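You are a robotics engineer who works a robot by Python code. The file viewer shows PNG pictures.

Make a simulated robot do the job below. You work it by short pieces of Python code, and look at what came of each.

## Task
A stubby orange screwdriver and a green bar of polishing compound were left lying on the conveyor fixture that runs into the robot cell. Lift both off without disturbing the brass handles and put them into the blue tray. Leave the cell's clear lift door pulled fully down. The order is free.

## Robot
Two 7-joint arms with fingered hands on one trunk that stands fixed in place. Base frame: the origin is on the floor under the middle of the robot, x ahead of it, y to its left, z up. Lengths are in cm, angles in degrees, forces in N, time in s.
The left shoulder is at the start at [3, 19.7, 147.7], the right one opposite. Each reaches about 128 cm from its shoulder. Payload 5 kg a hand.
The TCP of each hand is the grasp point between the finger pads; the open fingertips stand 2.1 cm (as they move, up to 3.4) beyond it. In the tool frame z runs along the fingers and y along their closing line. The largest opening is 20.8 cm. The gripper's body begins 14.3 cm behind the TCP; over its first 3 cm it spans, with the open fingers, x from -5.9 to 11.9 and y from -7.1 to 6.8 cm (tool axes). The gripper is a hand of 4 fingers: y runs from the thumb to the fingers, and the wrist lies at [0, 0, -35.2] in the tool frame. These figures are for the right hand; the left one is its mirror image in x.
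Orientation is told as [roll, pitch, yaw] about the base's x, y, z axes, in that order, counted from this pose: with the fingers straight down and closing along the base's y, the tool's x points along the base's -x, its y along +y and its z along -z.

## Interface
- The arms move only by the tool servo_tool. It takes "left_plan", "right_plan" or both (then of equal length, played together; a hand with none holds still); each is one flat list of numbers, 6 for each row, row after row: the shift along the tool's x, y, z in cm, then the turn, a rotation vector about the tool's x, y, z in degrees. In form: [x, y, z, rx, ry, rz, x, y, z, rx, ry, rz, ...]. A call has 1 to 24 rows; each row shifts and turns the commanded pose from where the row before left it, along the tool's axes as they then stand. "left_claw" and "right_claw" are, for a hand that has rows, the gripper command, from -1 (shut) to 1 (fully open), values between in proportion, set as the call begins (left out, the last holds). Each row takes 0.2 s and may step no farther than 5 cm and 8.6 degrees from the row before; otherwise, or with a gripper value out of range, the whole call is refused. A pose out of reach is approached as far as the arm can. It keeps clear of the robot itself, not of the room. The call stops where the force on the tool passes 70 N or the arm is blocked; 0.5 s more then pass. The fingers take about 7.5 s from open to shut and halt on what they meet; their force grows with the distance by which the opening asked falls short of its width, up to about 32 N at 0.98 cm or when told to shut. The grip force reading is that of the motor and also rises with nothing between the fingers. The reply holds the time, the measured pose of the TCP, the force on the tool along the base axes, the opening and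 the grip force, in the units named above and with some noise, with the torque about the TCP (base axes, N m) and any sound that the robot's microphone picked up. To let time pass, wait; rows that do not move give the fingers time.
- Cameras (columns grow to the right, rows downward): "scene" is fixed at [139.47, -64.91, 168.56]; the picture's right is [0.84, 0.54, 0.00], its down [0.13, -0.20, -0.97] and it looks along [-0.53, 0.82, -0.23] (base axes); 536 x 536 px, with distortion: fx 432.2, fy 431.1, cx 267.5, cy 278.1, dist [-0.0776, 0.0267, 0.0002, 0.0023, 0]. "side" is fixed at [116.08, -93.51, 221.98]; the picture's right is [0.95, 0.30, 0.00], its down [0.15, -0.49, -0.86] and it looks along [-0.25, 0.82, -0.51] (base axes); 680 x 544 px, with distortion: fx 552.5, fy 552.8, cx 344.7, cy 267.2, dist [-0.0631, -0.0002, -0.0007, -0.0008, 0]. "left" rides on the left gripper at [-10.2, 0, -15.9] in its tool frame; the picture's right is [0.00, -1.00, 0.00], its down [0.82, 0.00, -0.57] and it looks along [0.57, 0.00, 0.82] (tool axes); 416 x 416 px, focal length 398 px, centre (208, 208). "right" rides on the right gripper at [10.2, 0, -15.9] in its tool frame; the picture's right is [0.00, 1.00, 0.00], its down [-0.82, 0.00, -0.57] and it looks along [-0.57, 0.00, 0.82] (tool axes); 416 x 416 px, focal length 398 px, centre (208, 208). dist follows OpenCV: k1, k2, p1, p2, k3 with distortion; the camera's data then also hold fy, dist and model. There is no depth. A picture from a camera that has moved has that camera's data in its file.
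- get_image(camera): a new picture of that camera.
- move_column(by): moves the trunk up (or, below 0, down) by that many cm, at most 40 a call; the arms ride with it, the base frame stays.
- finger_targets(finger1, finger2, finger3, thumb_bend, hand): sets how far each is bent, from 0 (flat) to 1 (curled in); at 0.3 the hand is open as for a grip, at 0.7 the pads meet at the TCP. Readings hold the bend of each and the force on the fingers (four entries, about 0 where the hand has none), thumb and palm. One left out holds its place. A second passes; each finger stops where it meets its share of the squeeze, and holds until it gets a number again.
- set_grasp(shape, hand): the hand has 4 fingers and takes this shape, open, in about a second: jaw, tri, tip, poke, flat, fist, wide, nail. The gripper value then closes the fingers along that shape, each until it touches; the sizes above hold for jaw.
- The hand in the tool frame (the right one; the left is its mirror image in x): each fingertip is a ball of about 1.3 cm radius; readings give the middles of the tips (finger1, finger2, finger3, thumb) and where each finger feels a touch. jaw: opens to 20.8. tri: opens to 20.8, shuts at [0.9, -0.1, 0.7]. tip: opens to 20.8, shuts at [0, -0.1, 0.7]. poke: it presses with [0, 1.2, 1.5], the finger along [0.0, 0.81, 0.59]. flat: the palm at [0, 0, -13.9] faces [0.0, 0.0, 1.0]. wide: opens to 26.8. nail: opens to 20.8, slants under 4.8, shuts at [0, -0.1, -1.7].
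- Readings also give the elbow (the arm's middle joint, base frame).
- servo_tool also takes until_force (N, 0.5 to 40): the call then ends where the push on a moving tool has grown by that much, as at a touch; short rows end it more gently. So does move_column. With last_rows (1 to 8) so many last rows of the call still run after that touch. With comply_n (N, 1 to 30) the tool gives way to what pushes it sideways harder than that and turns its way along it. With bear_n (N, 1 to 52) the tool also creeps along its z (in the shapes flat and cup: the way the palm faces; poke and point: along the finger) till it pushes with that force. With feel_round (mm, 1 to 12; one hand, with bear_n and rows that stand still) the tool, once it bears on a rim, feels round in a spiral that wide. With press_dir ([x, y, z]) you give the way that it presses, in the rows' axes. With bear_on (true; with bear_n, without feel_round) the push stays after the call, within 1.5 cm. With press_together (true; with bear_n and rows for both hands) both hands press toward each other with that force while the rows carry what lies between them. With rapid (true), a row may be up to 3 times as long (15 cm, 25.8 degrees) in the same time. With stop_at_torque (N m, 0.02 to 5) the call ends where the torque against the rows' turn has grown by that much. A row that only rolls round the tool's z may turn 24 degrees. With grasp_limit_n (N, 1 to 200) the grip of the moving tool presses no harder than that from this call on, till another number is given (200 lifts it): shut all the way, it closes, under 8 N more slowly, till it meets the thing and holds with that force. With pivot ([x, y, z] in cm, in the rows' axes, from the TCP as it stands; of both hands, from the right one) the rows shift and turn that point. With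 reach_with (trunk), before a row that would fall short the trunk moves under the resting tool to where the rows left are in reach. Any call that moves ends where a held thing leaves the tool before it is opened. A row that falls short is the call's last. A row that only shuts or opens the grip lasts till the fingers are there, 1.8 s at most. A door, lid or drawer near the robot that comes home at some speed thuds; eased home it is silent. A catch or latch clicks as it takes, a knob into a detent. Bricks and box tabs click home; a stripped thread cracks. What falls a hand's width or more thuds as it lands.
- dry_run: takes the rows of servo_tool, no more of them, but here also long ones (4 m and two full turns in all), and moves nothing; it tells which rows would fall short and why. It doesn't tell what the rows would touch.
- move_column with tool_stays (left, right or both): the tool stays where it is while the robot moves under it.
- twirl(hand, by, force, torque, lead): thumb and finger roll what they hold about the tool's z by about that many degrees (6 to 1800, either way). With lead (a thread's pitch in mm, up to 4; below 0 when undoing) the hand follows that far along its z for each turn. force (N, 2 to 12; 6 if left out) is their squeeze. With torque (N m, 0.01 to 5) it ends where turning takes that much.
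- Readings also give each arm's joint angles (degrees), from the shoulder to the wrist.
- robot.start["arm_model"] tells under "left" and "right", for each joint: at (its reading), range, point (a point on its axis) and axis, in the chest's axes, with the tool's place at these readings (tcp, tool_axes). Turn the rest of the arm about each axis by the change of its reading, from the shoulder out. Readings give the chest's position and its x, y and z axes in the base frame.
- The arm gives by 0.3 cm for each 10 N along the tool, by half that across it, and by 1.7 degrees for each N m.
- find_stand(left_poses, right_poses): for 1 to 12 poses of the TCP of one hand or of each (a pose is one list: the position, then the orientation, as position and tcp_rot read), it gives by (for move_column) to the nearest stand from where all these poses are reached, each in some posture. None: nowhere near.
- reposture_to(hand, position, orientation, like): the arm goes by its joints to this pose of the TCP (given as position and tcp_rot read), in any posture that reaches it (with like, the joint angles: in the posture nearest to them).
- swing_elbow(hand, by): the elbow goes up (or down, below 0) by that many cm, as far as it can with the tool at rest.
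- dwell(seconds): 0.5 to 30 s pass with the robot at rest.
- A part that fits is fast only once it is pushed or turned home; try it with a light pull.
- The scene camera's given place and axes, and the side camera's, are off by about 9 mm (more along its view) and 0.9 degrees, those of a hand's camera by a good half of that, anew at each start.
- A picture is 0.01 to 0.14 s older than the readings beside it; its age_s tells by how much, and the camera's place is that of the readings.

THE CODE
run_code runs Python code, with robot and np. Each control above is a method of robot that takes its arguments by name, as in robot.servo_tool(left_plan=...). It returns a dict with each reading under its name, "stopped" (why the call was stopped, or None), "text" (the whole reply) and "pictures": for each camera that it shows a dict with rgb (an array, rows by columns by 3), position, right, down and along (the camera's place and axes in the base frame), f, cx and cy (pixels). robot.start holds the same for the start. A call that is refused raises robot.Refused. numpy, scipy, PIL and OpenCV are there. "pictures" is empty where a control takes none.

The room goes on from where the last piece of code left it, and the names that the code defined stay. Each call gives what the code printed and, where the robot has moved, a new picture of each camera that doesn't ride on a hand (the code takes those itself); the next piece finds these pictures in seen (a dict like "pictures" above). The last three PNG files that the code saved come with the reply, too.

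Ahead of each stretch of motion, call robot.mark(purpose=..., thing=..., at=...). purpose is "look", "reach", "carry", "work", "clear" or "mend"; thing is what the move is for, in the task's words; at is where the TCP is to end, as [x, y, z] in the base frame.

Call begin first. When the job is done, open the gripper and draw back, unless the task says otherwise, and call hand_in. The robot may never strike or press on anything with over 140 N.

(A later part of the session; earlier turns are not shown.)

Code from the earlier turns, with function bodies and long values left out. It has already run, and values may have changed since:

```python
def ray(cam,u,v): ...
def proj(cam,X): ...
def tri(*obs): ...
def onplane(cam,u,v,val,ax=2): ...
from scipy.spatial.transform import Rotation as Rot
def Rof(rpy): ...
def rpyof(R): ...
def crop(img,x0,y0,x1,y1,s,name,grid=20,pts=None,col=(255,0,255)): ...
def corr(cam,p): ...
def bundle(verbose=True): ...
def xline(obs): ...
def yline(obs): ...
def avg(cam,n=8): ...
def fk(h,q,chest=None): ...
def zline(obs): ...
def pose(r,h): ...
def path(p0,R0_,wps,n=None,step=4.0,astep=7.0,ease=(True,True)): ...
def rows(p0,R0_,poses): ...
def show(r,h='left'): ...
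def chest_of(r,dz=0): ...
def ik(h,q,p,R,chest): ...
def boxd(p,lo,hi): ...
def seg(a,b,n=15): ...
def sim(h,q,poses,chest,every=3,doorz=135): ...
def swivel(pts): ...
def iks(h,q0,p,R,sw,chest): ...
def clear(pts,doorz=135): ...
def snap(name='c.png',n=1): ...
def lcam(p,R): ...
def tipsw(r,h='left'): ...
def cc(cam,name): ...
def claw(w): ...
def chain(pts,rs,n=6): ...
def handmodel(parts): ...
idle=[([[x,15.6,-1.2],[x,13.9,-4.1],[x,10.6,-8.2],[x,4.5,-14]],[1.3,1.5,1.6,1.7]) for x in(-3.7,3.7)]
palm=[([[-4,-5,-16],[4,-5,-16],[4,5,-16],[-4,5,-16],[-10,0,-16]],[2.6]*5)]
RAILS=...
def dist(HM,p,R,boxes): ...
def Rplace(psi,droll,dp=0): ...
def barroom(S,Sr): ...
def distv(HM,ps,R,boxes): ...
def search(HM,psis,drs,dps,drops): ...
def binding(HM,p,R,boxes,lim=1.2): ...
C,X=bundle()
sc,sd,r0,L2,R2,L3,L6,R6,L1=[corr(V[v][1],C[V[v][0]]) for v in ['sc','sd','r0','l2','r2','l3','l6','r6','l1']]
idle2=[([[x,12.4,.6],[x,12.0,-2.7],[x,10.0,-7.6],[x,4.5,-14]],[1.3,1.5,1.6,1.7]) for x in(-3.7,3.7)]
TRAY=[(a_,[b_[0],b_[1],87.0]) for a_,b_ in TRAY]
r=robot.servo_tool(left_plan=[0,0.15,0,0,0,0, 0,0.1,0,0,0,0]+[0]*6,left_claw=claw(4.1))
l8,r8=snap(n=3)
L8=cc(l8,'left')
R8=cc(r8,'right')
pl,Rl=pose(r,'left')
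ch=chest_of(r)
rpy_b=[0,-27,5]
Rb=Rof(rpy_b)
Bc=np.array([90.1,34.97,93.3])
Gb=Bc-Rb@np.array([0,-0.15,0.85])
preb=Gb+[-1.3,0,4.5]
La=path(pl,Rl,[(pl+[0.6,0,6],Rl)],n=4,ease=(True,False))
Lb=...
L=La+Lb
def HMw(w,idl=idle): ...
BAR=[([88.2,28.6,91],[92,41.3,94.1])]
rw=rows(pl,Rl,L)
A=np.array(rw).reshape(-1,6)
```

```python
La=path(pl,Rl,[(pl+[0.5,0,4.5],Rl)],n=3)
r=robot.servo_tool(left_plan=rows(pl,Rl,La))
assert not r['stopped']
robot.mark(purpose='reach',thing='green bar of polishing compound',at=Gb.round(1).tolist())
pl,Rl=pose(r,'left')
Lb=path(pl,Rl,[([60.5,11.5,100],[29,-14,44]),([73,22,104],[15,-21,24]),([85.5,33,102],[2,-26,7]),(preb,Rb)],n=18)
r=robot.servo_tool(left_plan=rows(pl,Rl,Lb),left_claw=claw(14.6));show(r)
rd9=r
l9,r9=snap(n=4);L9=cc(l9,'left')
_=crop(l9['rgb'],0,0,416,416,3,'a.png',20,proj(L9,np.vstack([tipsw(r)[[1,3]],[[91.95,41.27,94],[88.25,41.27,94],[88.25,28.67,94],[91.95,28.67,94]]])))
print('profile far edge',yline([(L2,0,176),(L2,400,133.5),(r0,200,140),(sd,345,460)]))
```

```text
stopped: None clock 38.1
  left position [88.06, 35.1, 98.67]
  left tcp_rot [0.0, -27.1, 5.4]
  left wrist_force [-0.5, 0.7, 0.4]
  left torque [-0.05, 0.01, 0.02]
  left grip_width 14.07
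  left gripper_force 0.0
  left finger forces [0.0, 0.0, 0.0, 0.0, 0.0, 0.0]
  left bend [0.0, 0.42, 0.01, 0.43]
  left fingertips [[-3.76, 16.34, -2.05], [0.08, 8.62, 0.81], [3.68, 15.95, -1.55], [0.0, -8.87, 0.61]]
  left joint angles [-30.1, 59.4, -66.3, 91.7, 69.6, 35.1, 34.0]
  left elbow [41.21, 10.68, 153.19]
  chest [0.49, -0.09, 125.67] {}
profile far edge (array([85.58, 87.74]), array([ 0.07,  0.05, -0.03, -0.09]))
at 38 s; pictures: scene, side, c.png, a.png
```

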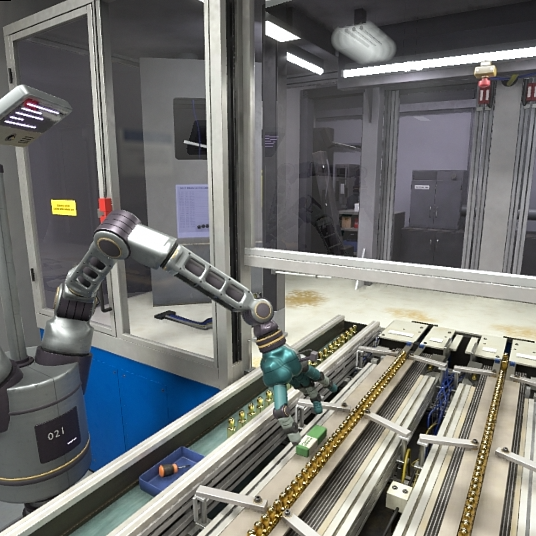

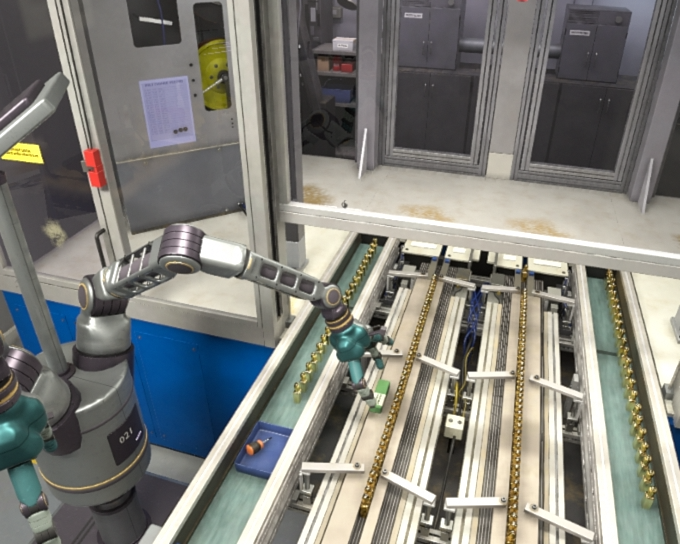

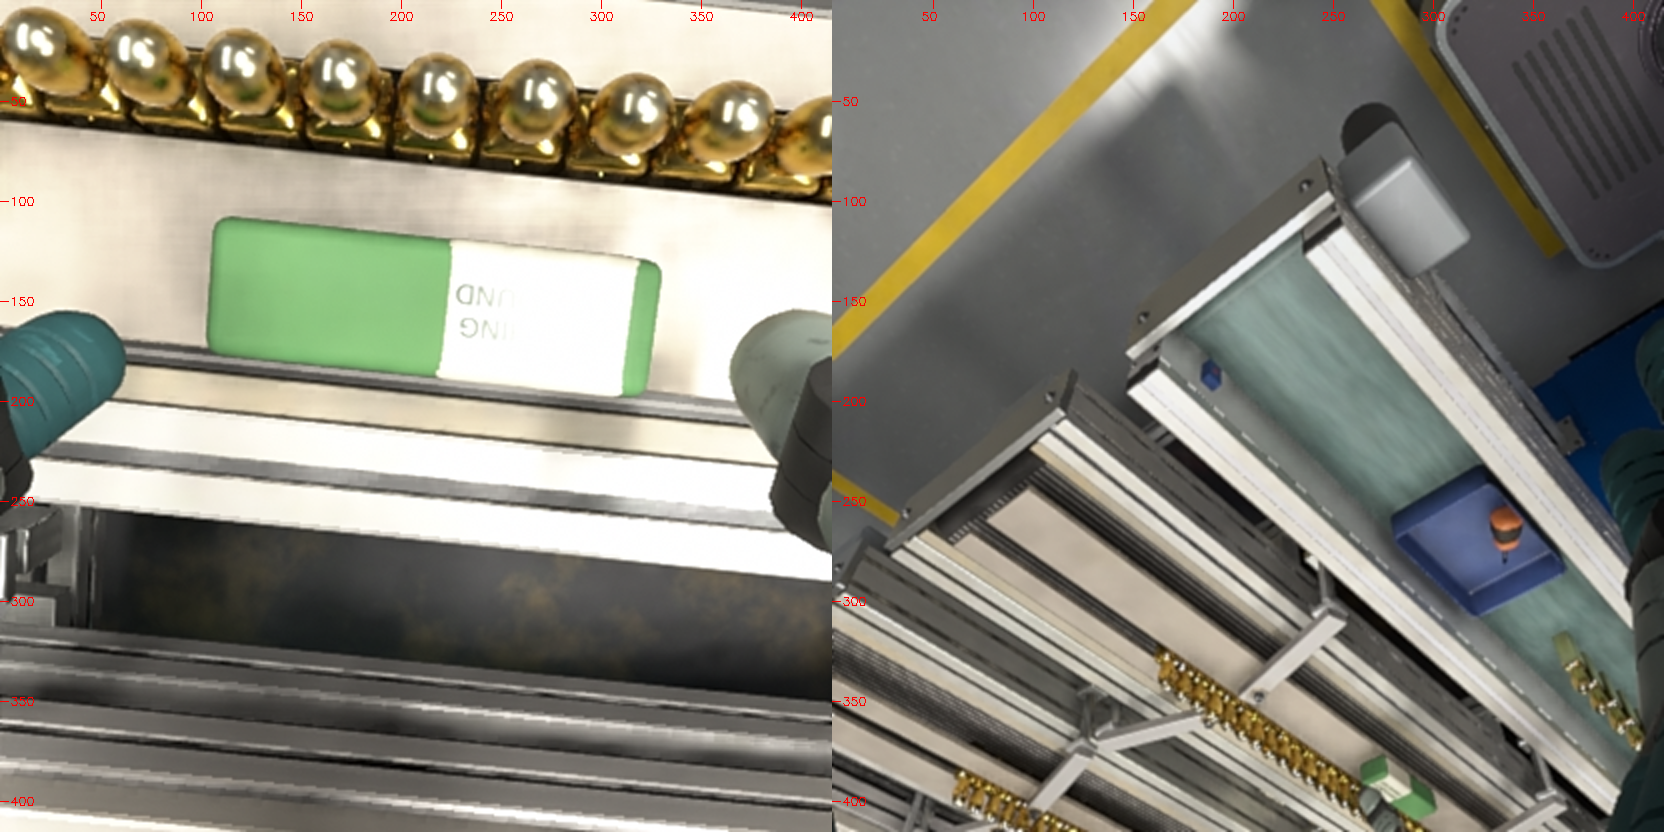

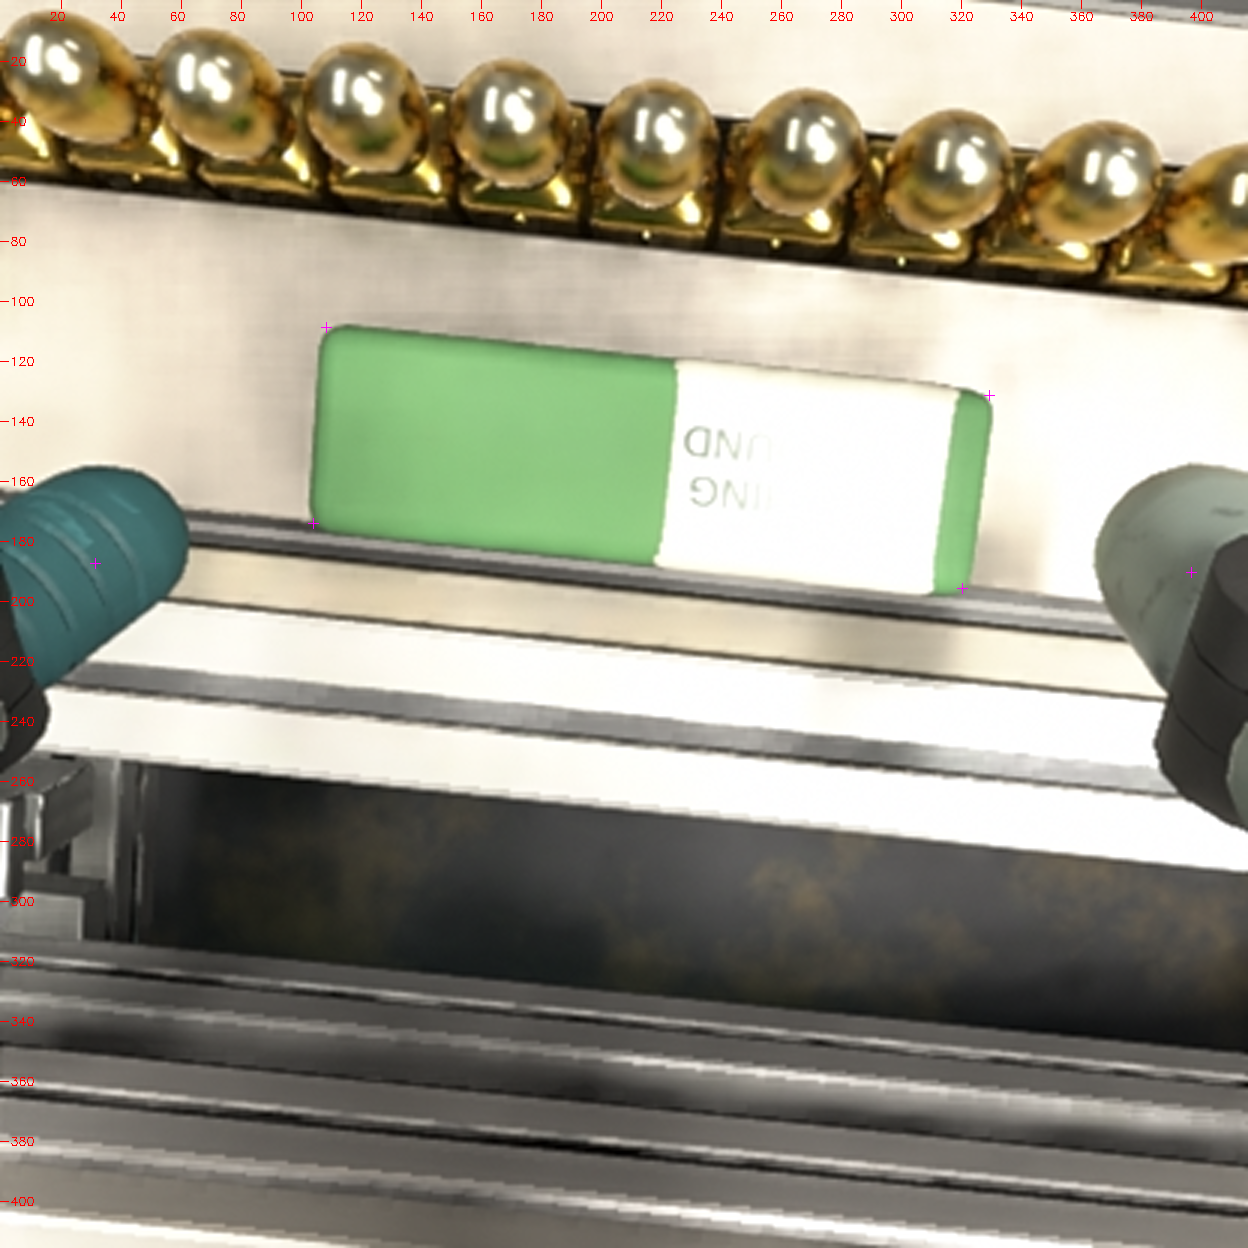

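```python
print([onplane(L9,*uv,93.8) for uv in [(104.5,140),(327,165),(215,118),(210,187.5)]])
RAILS[3]=([87.9,-30,60],[110,120,91.3])
pl,Rl=pose(r,'left')
Bc=np.array([90.1,35.0,93.25]);Gb=Bc-Rb@np.array([0,-0.15,0.85])
robot.mark(purpose='reach',thing='green bar of polishing compound',at=Gb.round(1).tolist())
r=robot.servo_tool(left_plan=rows(pl,Rl,path(pl,Rl,[(Gb,Rb)],n=7)),until_force=4);show(r)
if not r['stopped'] or np.linalg.norm(np.array(r['left_position'])-Gb)<0.5:
    r=robot.servo_tool(left_plan=[0]*6*3,left_claw=claw(11.9),grasp_limit_n=16);show(r)
rd10=r
l10,r10=snap(n=3)
```

```text
[array([90.18, 41.42, 93.8 ]), array([90.05, 28.48, 93.8 ]), array([92.06, 35.22, 93.8 ]), array([88.07, 35.1 , 93.8 ])]
stopped: None clock 40.6
  left position [89.91, 35.12, 93.91]
  left tcp_rot [0.0, -27.0, 4.8]
  left wrist_force [0.4, -0.1, 0.3]
  left torque [-0.03, 0.03, -0.01]
  left grip_width 14.07
  left gripper_force 0.1
  left finger forces [0.1, 0.0, 0.0, 0.0, 0.0, 0.0]
  left bend [0.0, 0.42, 0.01, 0.43]
  left fingertips [[-3.76, 16.34, -2.05], [0.08, 8.62, 0.81], [3.68, 15.95, -1.55], [0.0, -8.87, 0.61]]
  left joint angles [-26.3, 62.8, -62.9, 88.7, 72.4, 33.3, 31.9]
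  left elbow [43.61, 11.74, 150.5]
  chest [0.5, -0.09, 125.7] {}
stopped: None clock 43.2
  left position [89.74, 34.92, 93.89]
  left tcp_rot [0.1, -27.0, 4.7]
  left wrist_force [-0.1, 0.2, 0.2]
  left torque [0.04, -0.03, -0.02]
  left grip_width 13.49
  left gripper_force 15.6
  left finger forces [0.0, 13.3, 0.0, 0.0, 13.2, 0.0]
  left bend [0.26, 0.47, 0.15, 0.42]
  left fingertips [[-3.72, 12.39, 0.6], [-0.01, 7.28, 0.75], [3.65, 13.87, -0.01], [-0.01, -7.93, 0.62]]
  left joint angles [-26.4, 62.7, -62.8, 88.9, 72.5, 33.1, 31.7]
  left elbow [43.62, 11.46, 150.03]
  chest [0.51, -0.1, 125.69] {'left_touch': [None, [0.14, 6.32, 0.76], None, [-0.12, -6.77, 0.63]]}
at 43 s; pictures: scene, side, c.png
```

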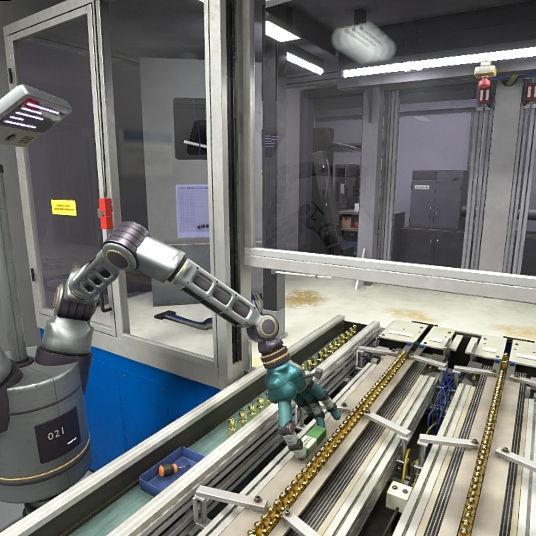

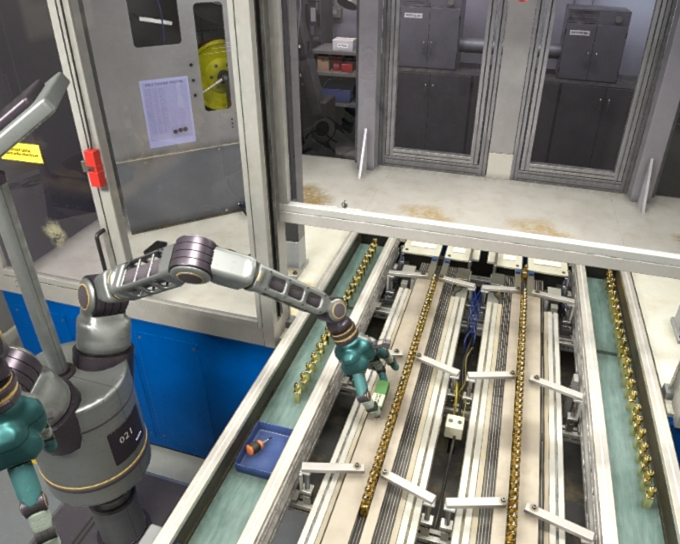

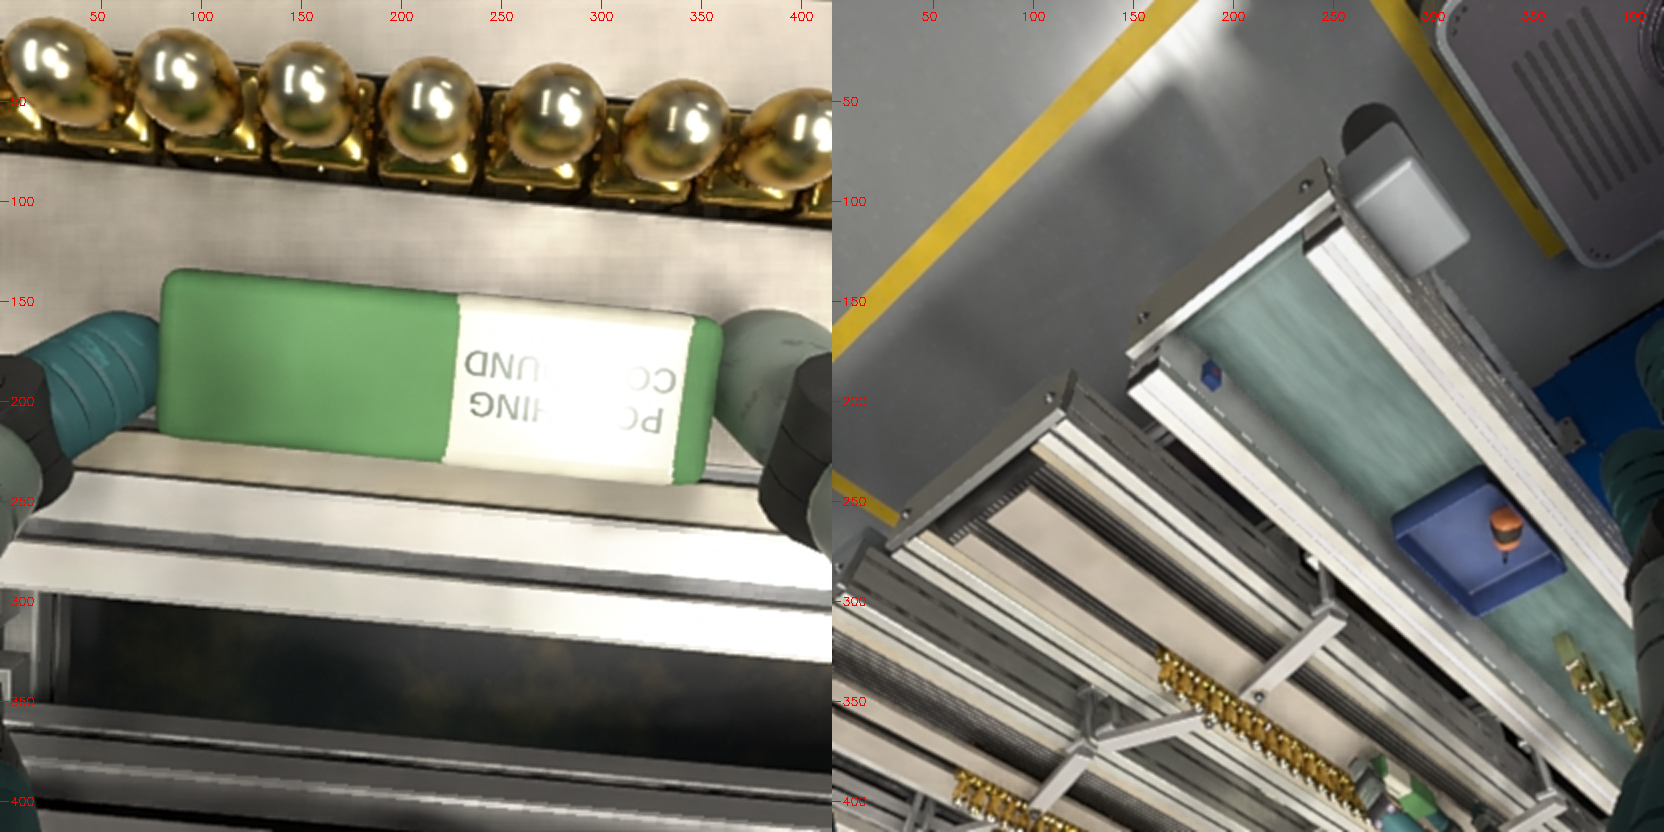

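```python
pl,Rl=pose(r,'left');ch=chest_of(r)
L10=cc(l10,'left');print([onplane(L10,*uv,93.8) for uv in [(79,175),(356.5,200),(220,145.5),(215,230)]])
bc_t=Rl.T@(np.array([90.08,34.95,92.65])-pl);Rbar_t=Rl.T.copy()
HM3=handmodel([([[0,-8.25,.85],[0,-8.8,-2.6],[0,-9.8,-7.6],[0,-4,-15]],[1.6,1.7,1.9,1.9]),([[0,7.4,.8],[0,9.2,-1.9],[0,10,-6.8],[0,4.5,-14]],[1.3,1.5,1.6,1.7])]+idle2+palm)
corn=np.array([[x,y,z] for x in(-2,2) for y in(-6.5,6.5) for z in(-1.5,1.5)])
def barpose(c,beta,al=0,ga=0):
    B=Rot.from_euler('yxz',[ga,beta,al],degrees=True).as_matrix();R=B@Rbar_t.T
    return np.array(c)-R@bc_t,R,np.array(c)+corn@B.T
for cy in (10.1,10.3,10.5,10.7):
    best=None
    for beta in np.arange(0,12,1.):
        for z in np.arange(85,89,.05):
            p,R,cs=barpose([63.0,cy,z],beta)
            if cs[:,2].min()>83.6 and dist(HM3,p,R,TRAY)>0.0: break
        if best is None or z<best[0]: best=(z,beta,cs[[0,2]],dist(HM3,p,R,RAILS))
    print(cy,best)
```

```text
[array([89.93, 41.25, 93.8 ]), array([89.97, 28.32, 93.8 ]), array([91.87, 34.89, 93.8 ]), array([87.94, 34.74, 93.8 ])]
10.1 (np.float64(87.64999999999985), np.float64(1.0), array([[61.  ,  3.63, 86.04],
       [61.  , 16.63, 86.26]]), np.float64(1.2587975604147743))
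10.3 (np.float64(87.49999999999986), np.float64(2.0), array([[61.  ,  3.86, 85.77],
       [61.  , 16.85, 86.23]]), np.float64(1.2587975604147743))
10.5 (np.float64(87.24999999999987), np.float64(4.0), array([[61.  ,  4.12, 85.3 ],
       [61.  , 17.09, 86.21]]), np.float64(1.2587975604147743))
10.7 (np.float64(86.99999999999989), np.float64(6.0), array([[61.  ,  4.39, 84.83],
       [61.  , 17.32, 86.19]]), np.float64(1.2587975604147743))
at 43 s; pictures: none, as the robot has not moved
```

```python
bc_t=Rl.T@(np.array([89.95,34.8,92.65])-pl)
Pb,Rpb,cs=barpose([63.0,10.7,87.0],6)
robot.mark(purpose='carry',thing='green bar of polishing compound',at=Pb.round(1).tolist())
La=path(pl,Rl,[(pl+[-0.8,0,3.5],Rl)],n=4,ease=(True,False))
Lb=path(*La[-1],[([85.5,32,101],[1,-27,4]),([66,13,100],Rpb),(Pb+[0,0,5],Rpb)],n=14,ease=(False,True))
L=La+Lb
sim('left',r['left_joint angles'],L,ch,4)
print([float(round(dist(HM3,p,R,TRAY+RAILS),1)) for p,R in L])
rw=rows(pl,Rl,L);d=robot.dry_run(left_plan=rw);print(d['text'])
if 'every row' in d['text']:
    r=robot.servo_tool(left_plan=rw);show(r)
    rd11=r
    l11,r11=snap(n=4)
```

```text
0 [90. 35. 94.] q [-26.  63. -63.  89.  72.  34.  32.] el [ 44.  12. 150.] wr [ 74.  34. 126.] e0.0 wall 32.1 door 31.8
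4 [ 87.  33. 100.] q [-33.  59. -67.  94.  69.  35.  34.] el [ 41.   9. 154.] wr [ 71.  32. 131.] e0.0 wall 31.7 door 32.4
8 [ 78.  25. 101.] q [-47.  54. -68. 111.  71.  26.  32.] el [ 33.   3. 160.] wr [ 62.  22. 132.] e0.0 wall 32.6 door 41.9
12 [ 69.  15. 100.] q [-63.  54. -68. 124.  76.  17.  35.] el [ 25.  -3. 163.] wr [ 53.  11. 132.] e0.0 wall 32.6 door 52.7
16 [63. 11. 94.] q [-67.  58. -62. 131. 108.  13.  10.] el [ 23.  -7. 160.] wr [ 47.   6. 126.] e0.0 wall 32.6 door 58.5
17 [63. 11. 93.] q [-67.  61. -62. 132. 112.  16.   8.] el [ 23.  -9. 159.] wr [ 47.   6. 124.] e0.0 wall 32.6 door 58.9
[0.6, 1.4, 1.9, 2.7, 5.6, 7.4, 7.9, 7.5, 6.5, 6.2, 5.4, 4.7, 5.5, 5.2, 4.7, 2.8, 2.1, 2.3]
every row is in reach
left fingertips at the last pose, as now bent (base frame): [[65.4, 23.2, 95.8], [62.6, 18.1, 93.4], [58.4, 24.4, 93.1], [63.8, 2.9, 92.0]]
stopped: None clock 47.4
  left position [62.82, 10.74, 93.31]
  left tcp_rot [6.7, -27.4, 1.4]
  left wrist_force [1.0, 0.5, -2.6]
  left torque [0.0, 0.02, -0.01]
  left grip_width 13.49
  left gripper_force 16.3
  left finger forces [0.0, 15.4, 0.0, 0.0, 15.6, 0.1]
  left bend [0.26, 0.47, 0.15, 0.42]
  left fingertips [[-3.72, 12.39, 0.6], [-0.01, 7.23, 0.8], [3.65, 13.87, -0.01], [-0.01, -7.93, 0.62]]
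  left joint angles [-67.5, 60.9, -62.6, 131.7, 111.8, 15.3, 8.3]
  left elbow [23.03, -8.66, 159.15]
  chest [0.38, -0.32, 125.61] {'left_touch': [None, [0.1, 6.33, 0.93], None, [-0.19, -6.78, 0.7]]}
at 47 s; pictures: scene, side, c.png
```

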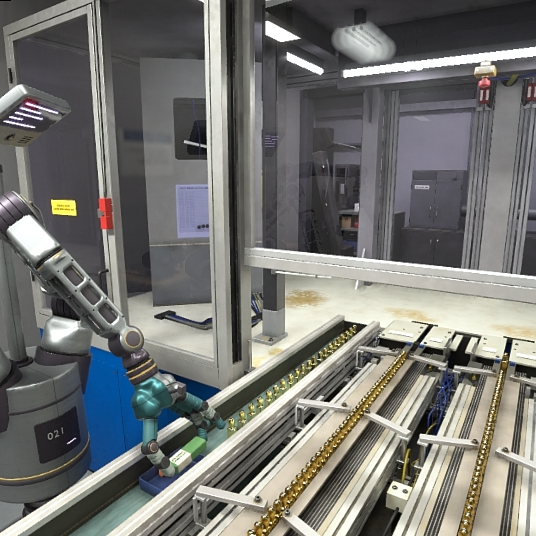

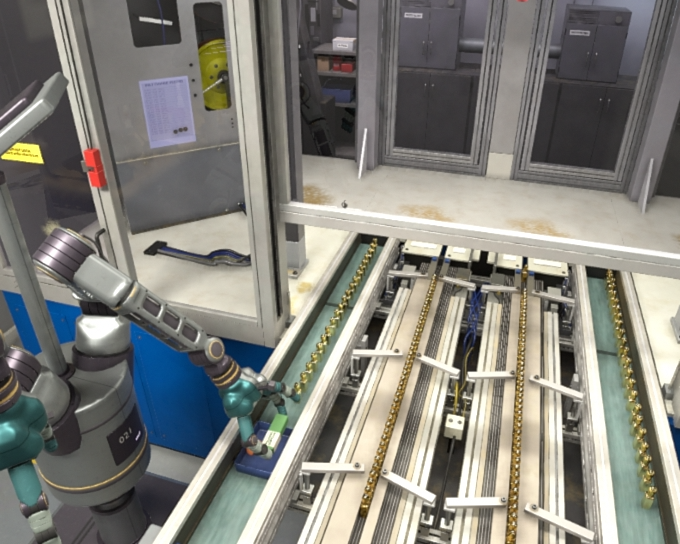

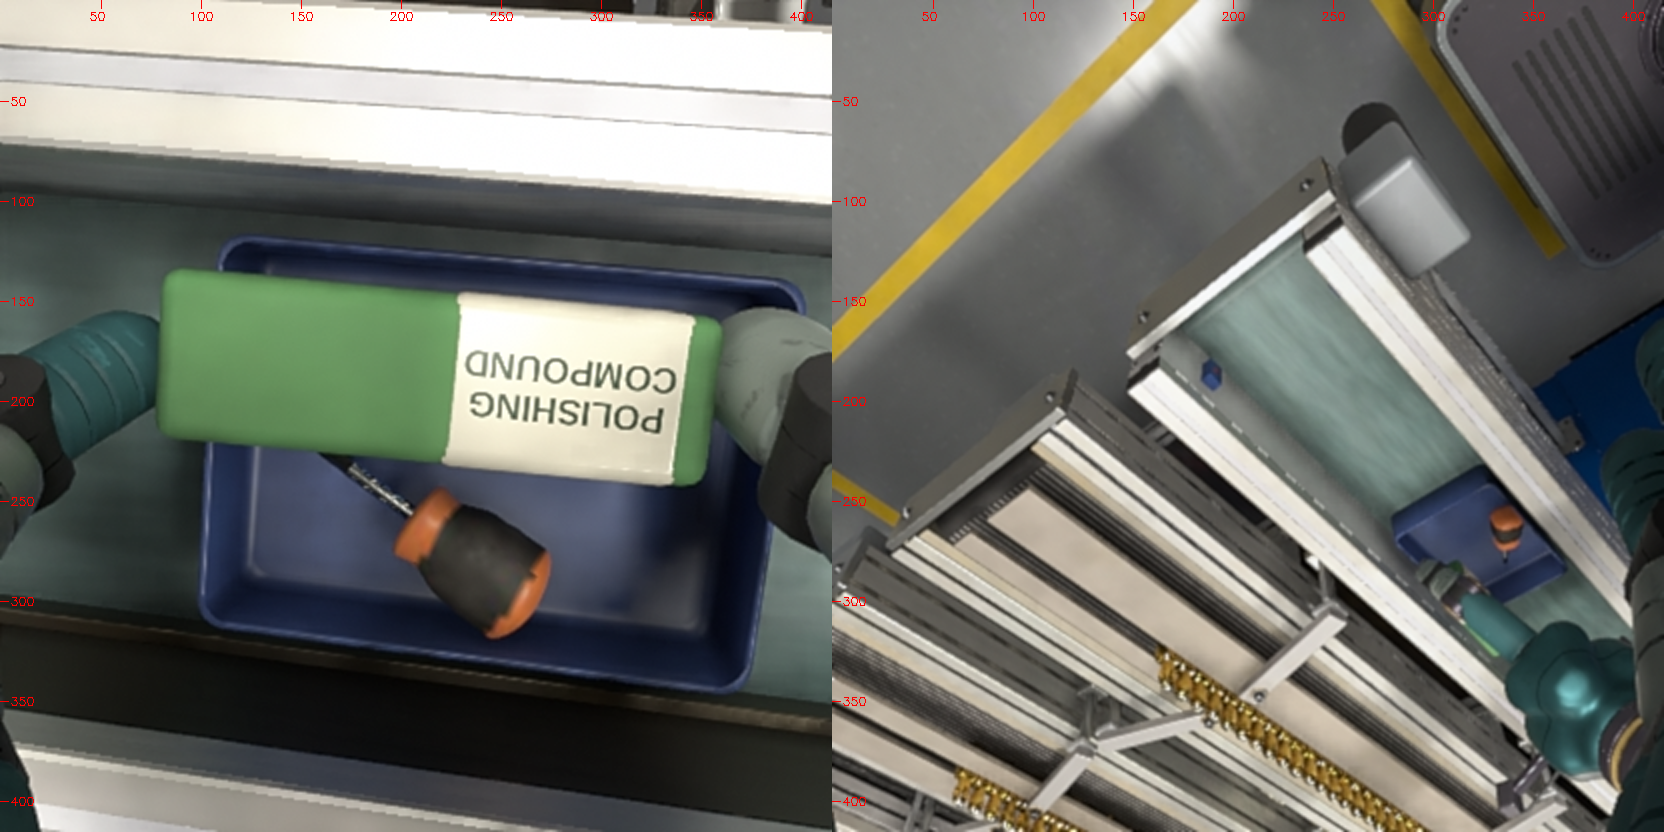

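```python
L11=cc(l11,'left');pl,Rl=pose(r,'left');print(rpyof(Rpb),Pb)
for nm,uv,z in [('+y rim',(102,260),86.9),('+y floor',(127,260),83.6),('-y rim',(379,300),86.9),('-y floor',(353,300),83.6),('+x rim',(250,128.5),86.9),('+x floor',(300,148),83.6),('-x rim',(250,332),86.9),('-x floor',(180,293),83.6),('shaft',(174,233.5),84.7),('rail',(200,86.5),91.8)]: print(nm,onplane(L11,*uv,z))
print(proj(L11,[X['T1'],X['T2'],X['T3'],X['T4']]))
fl=np.array([[x,y,83.6] for x in(61,65) for y in(4.35,17.35)])
_=crop(l11['rgb'],60,100,416,370,4,'a.png',20,proj(L11,np.vstack([fl,[[60,15.06,84.6]],pl+(bc_t+(corn*[1,1,.8])@Rbar_t.T)[1::2]@Rl.T])))
```

```text
[  6.83 -27.33   1.62] [62.79 10.69 88.25]
+y rim [57.25 18.21 86.9 ]
+y floor [56.49 17.5  83.6 ]
-y rim [56.76  0.39 86.9 ]
-y floor [55.48  0.97 83.6 ]
+x rim [66.53  9.38 86.9 ]
+x floor [65.75  5.87 83.6 ]
-x rim [53.61  8.07 86.9 ]
-x floor [54.45 13.34 83.6 ]
shaft [59.09 13.94 84.7 ]
rail [67.98 11.97 91.8 ]
[[105.8  308.36]
 [370.15 339.64]
 [114.62 123.53]
 [403.69 147.36]]
at 47 s; pictures: a.png
```

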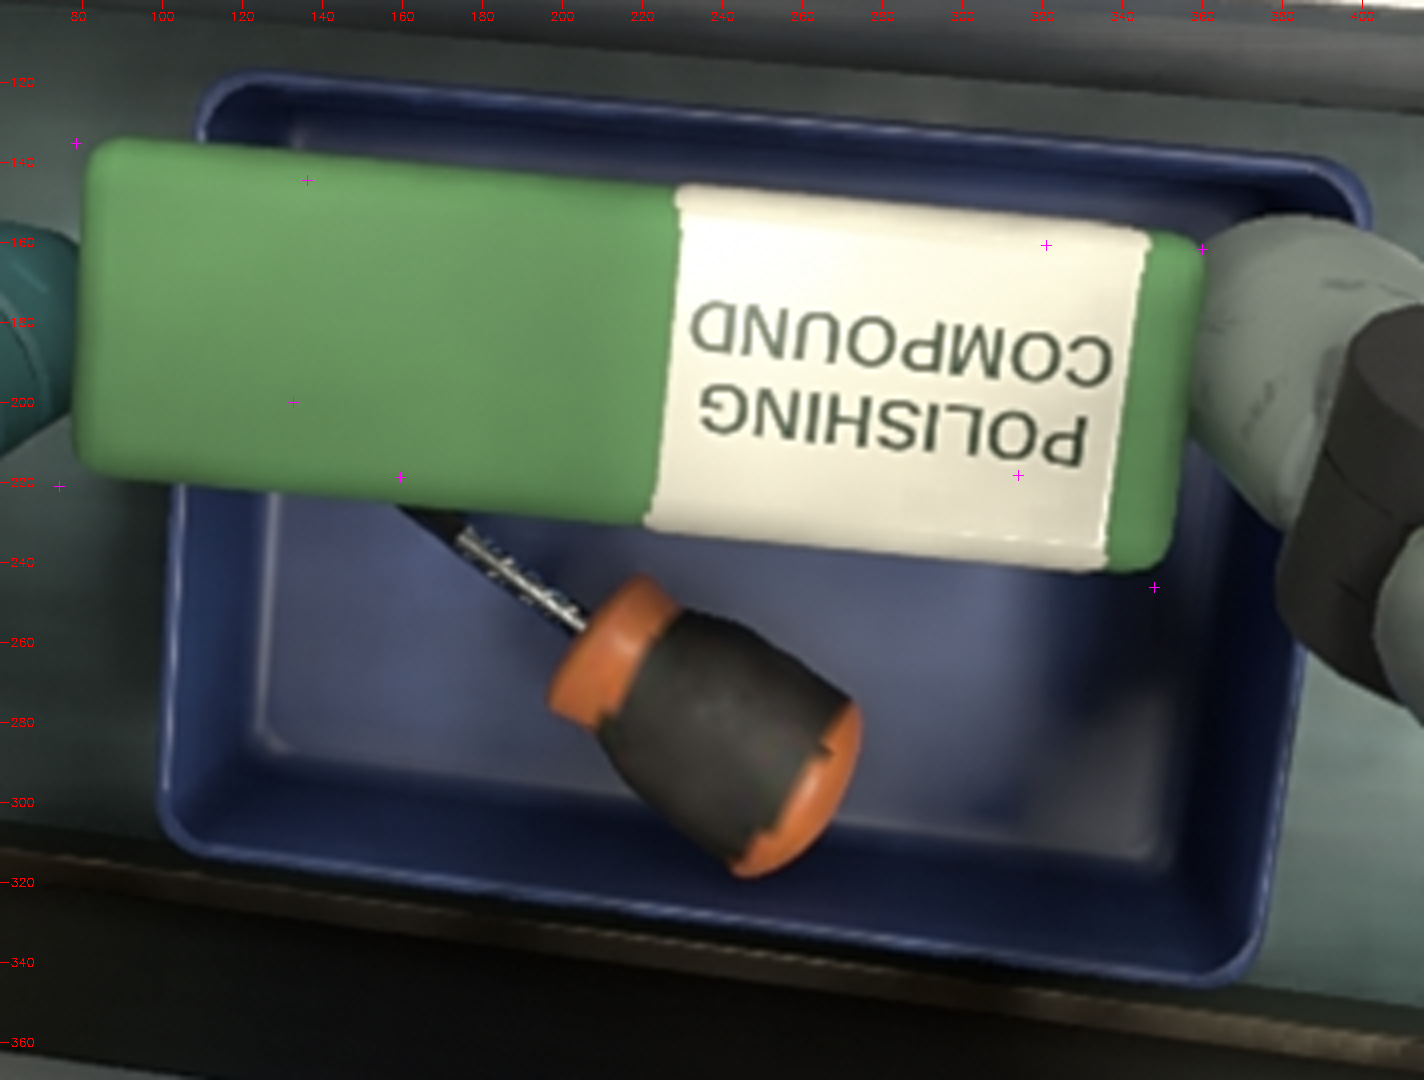

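```python
Pb,Rpb,cs=barpose([63.0,10.75,86.8],7)
robot.mark(purpose='carry',thing='green bar of polishing compound',at=Pb.round(1).tolist())
r=robot.servo_tool(left_plan=rows(pl,Rl,path(pl,Rl,[(Pb,Rpb)],n=9)),until_force=2.5);show(r);print(Pb)
l12,r12=snap(n=3);L12=cc(l12,'left')
pl,Rl=pose(r,'left');print(pl+(bc_t+corn@Rbar_t.T)@Rl.T)
```

```text
stopped: None clock 50.1
  left position [62.95, 10.67, 88.07]
  left tcp_rot [7.8, -27.3, 1.6]
  left wrist_force [-0.4, 0.2, -2.6]
  left torque [0.02, 0.01, -0.01]
  left grip_width 13.49
  left gripper_force 15.0
  left finger forces [0.0, 15.5, 0.1, 0.0, 15.7, 0.1]
  left bend [0.26, 0.47, 0.15, 0.42]
  left fingertips [[-3.72, 12.39, 0.6], [-0.01, 7.23, 0.8], [3.65, 13.87, -0.01], [-0.01, -7.93, 0.62]]
  left joint angles [-67.0, 71.3, -62.2, 130.7, 121.4, 21.3, 5.5]
  left elbow [24.44, -13.96, 152.1]
  chest [0.38, -0.35, 125.61] {'left_touch': [None, [0.03, 6.28, 0.8], None, [-0.03, -6.79, 0.78]]}
[62.79 10.72 88.05]
[[61.2   4.41 84.56]
 [61.21  4.05 87.54]
 [61.11 17.32 86.11]
 [61.11 16.96 89.09]
 [65.2   4.44 84.56]
 [65.21  4.08 87.54]
 [65.11 17.35 86.11]
 [65.11 16.99 89.09]]
at 50 s; pictures: scene, side, c.png
```

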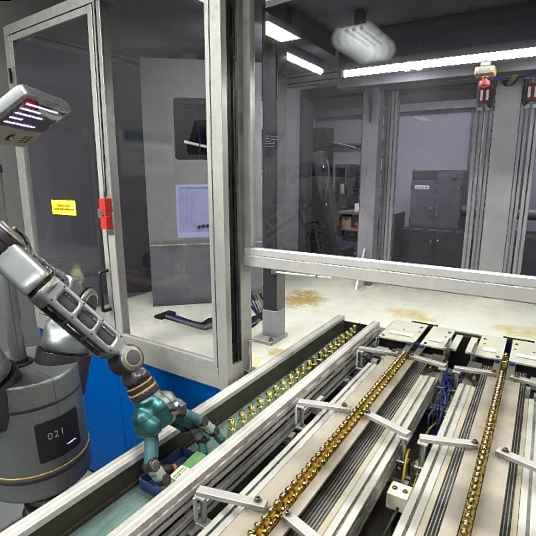

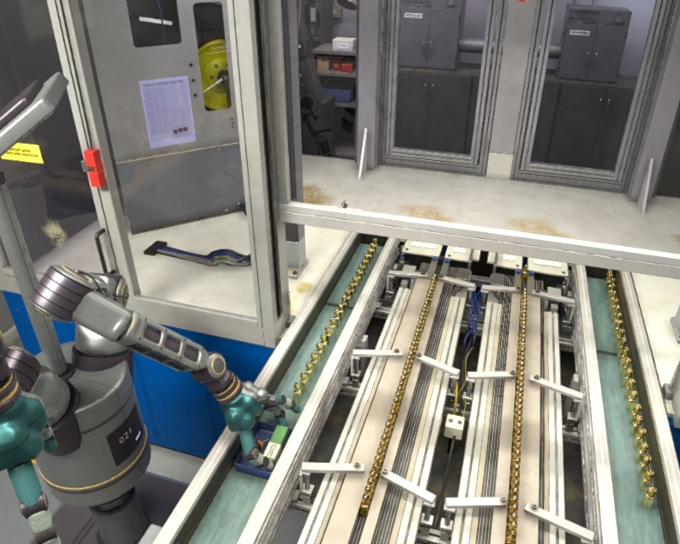

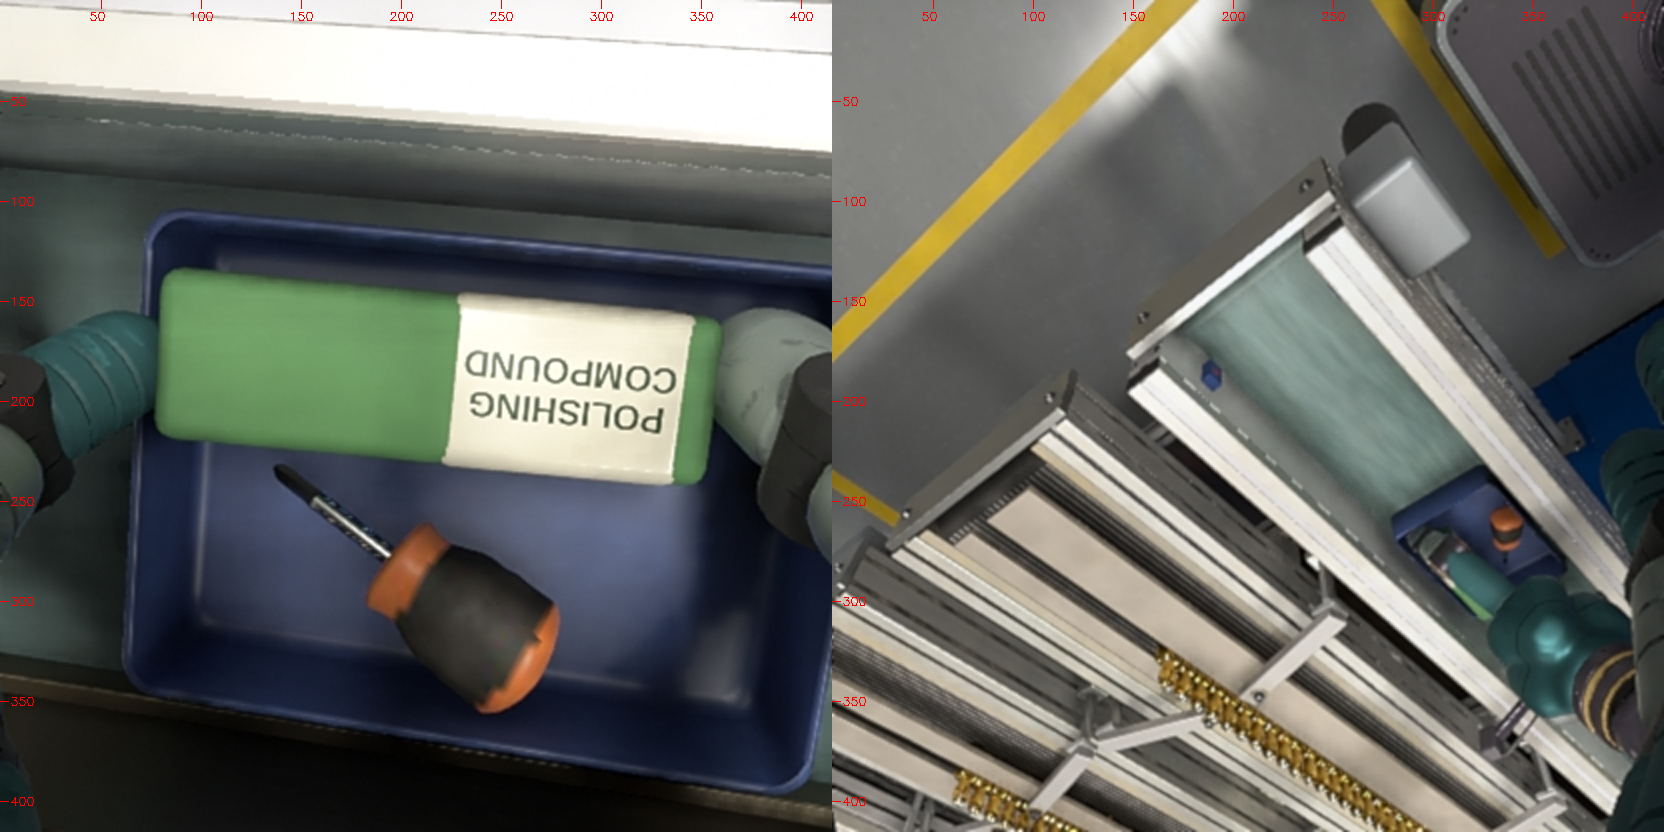

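```python
Pb,Rpb,cs=barpose([63.05,10.72,86.05],9)
r=robot.servo_tool(left_plan=rows(pl,Rl,path(pl,Rl,[(Pb,Rpb)],n=4,ease=(False,False))),until_force=2.0);show(r);print(Pb)
l13,r13=snap(n=3)
pl,Rl=pose(r,'left');print(pl+(bc_t+corn@Rbar_t.T)@Rl.T)
```

```text
stopped: stopped in row 3 (left hand): the force on the tool changed by as much as was asked; the commanded pose now lies on the row's line, as far along as the tool got clock 51.2
  left position [62.78, 10.6, 87.85]
  left tcp_rot [9.0, -27.4, 0.9]
  left wrist_force [0.2, 0.3, -0.2]
  left torque [0.13, -0.01, 0.0]
  left grip_width 13.49
  left gripper_force 16.1
  left finger forces [0.0, 16.8, 0.0, 0.0, 15.7, 0.0]
  left bend [0.26, 0.47, 0.15, 0.42]
  left fingertips [[-3.72, 12.39, 0.6], [-0.07, 7.26, 0.84], [3.65, 13.87, -0.01], [-0.01, -7.93, 0.62]]
  left joint angles [-67.4, 72.0, -61.9, 130.5, 121.4, 20.4, 5.8]
  left elbow [24.05, -14.66, 151.97]
  chest [0.37, -0.35, 125.61] {'left_touch': [None, [0.14, 6.29, 0.9], None, [-0.09, -6.82, 0.72]]}
[62.84 10.64 87.29]
[[61.02  4.41 84.22]
 [61.02  4.   87.19]
 [60.96 17.29 86.01]
 [60.96 16.87 88.99]
 [65.02  4.43 84.22]
 [65.02  4.02 87.2 ]
 [64.96 17.31 86.02]
 [64.96 16.89 88.99]]
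at 51 s; pictures: scene, side, c.png
```

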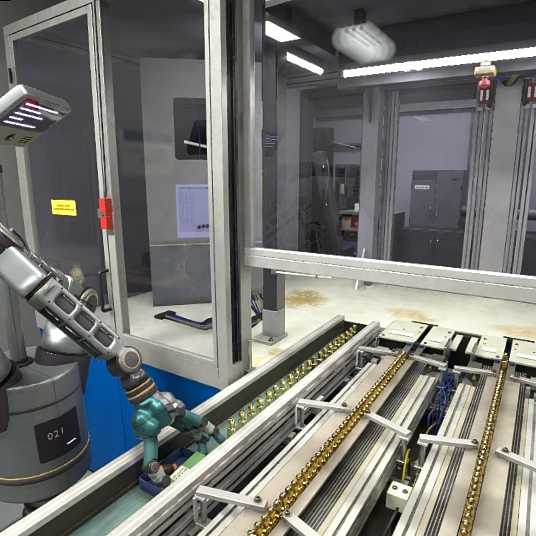

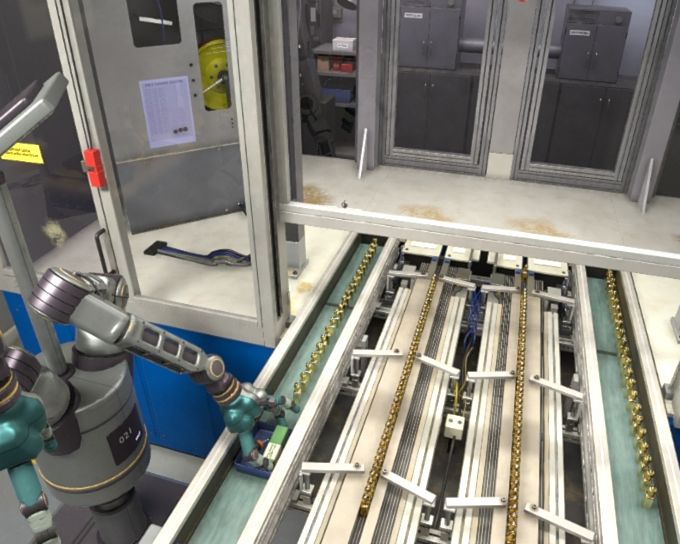

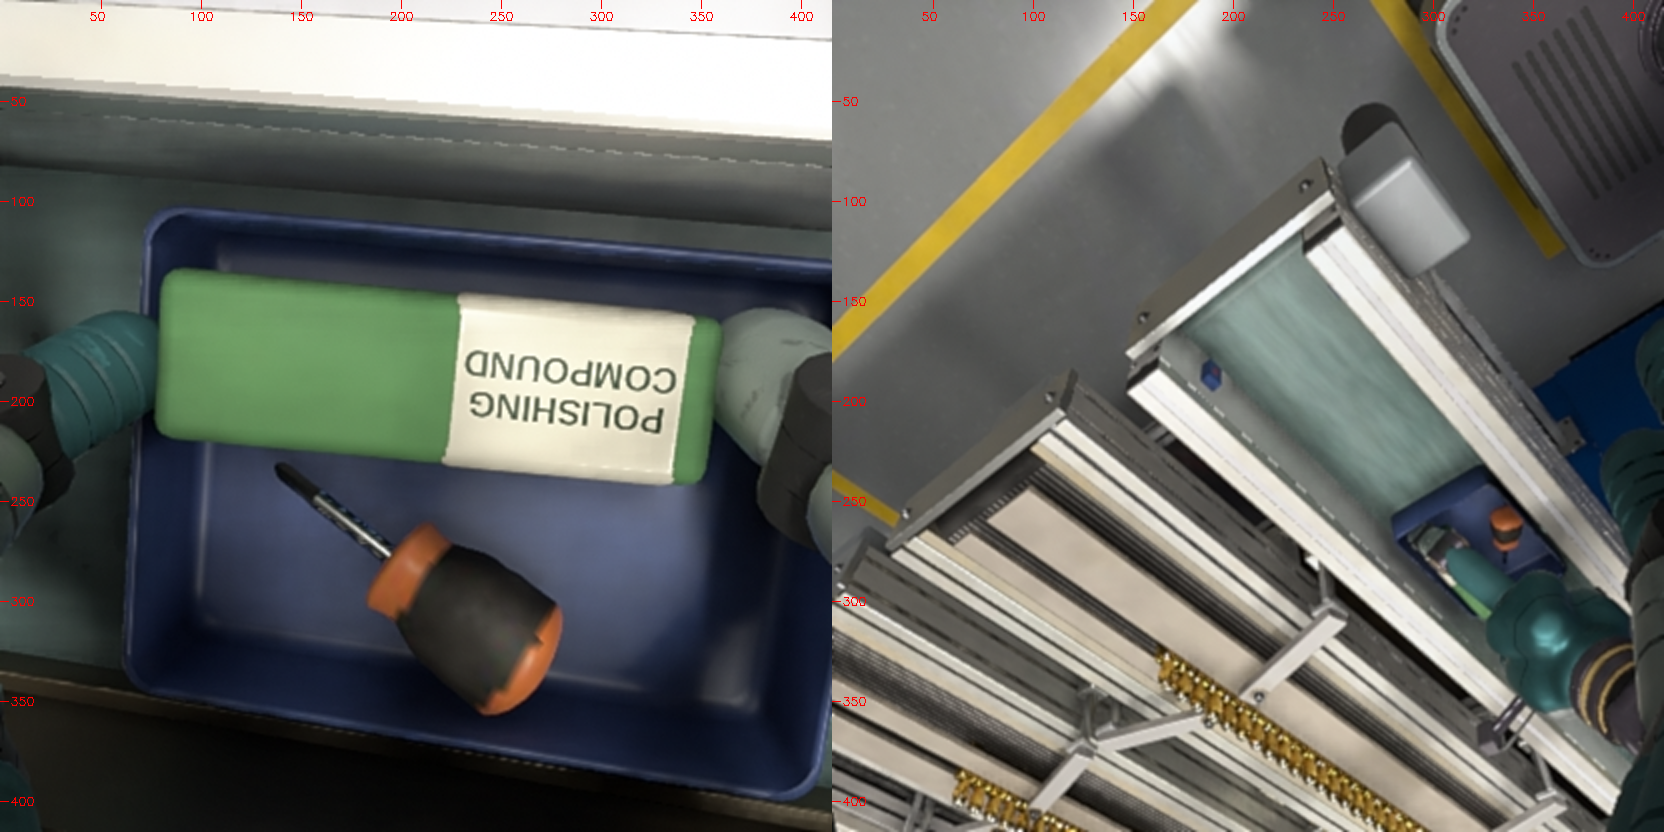

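```python
robot.mark(purpose='clear',thing='green bar of polishing compound',at=[62,12,98])
r=robot.servo_tool(left_plan=[0,0.05,0,0,0,0, 0,0.2,-0.1,0,0,0]+[0]*6,left_claw=claw(13.9));show(r)
l14,r14=snap(n=3)
```

```text
stopped: None clock 52.5
  left position [62.92, 10.99, 88.05]
  left tcp_rot [9.1, -27.3, 0.9]
  left wrist_force [0.1, -0.1, 0.0]
  left torque [-0.04, 0.01, 0.01]
  left grip_width 13.42
  left gripper_force 0.0
  left finger forces [0.0, 0.0, 0.0, 0.1, 0.1, 0.0]
  left bend [0.16, 0.45, 0.12, 0.43]
  left fingertips [[-3.7, 13.9, -0.19], [-0.05, 7.71, 0.8], [3.7, 14.4, -0.25], [-0.06, -8.34, 0.72]]
  left joint angles [-67.2, 71.7, -62.1, 130.5, 121.1, 20.4, 5.7]
  left elbow [24.33, -14.41, 151.96]
  chest [0.36, -0.35, 125.62] {}
at 53 s; pictures: scene, side, c.png
```

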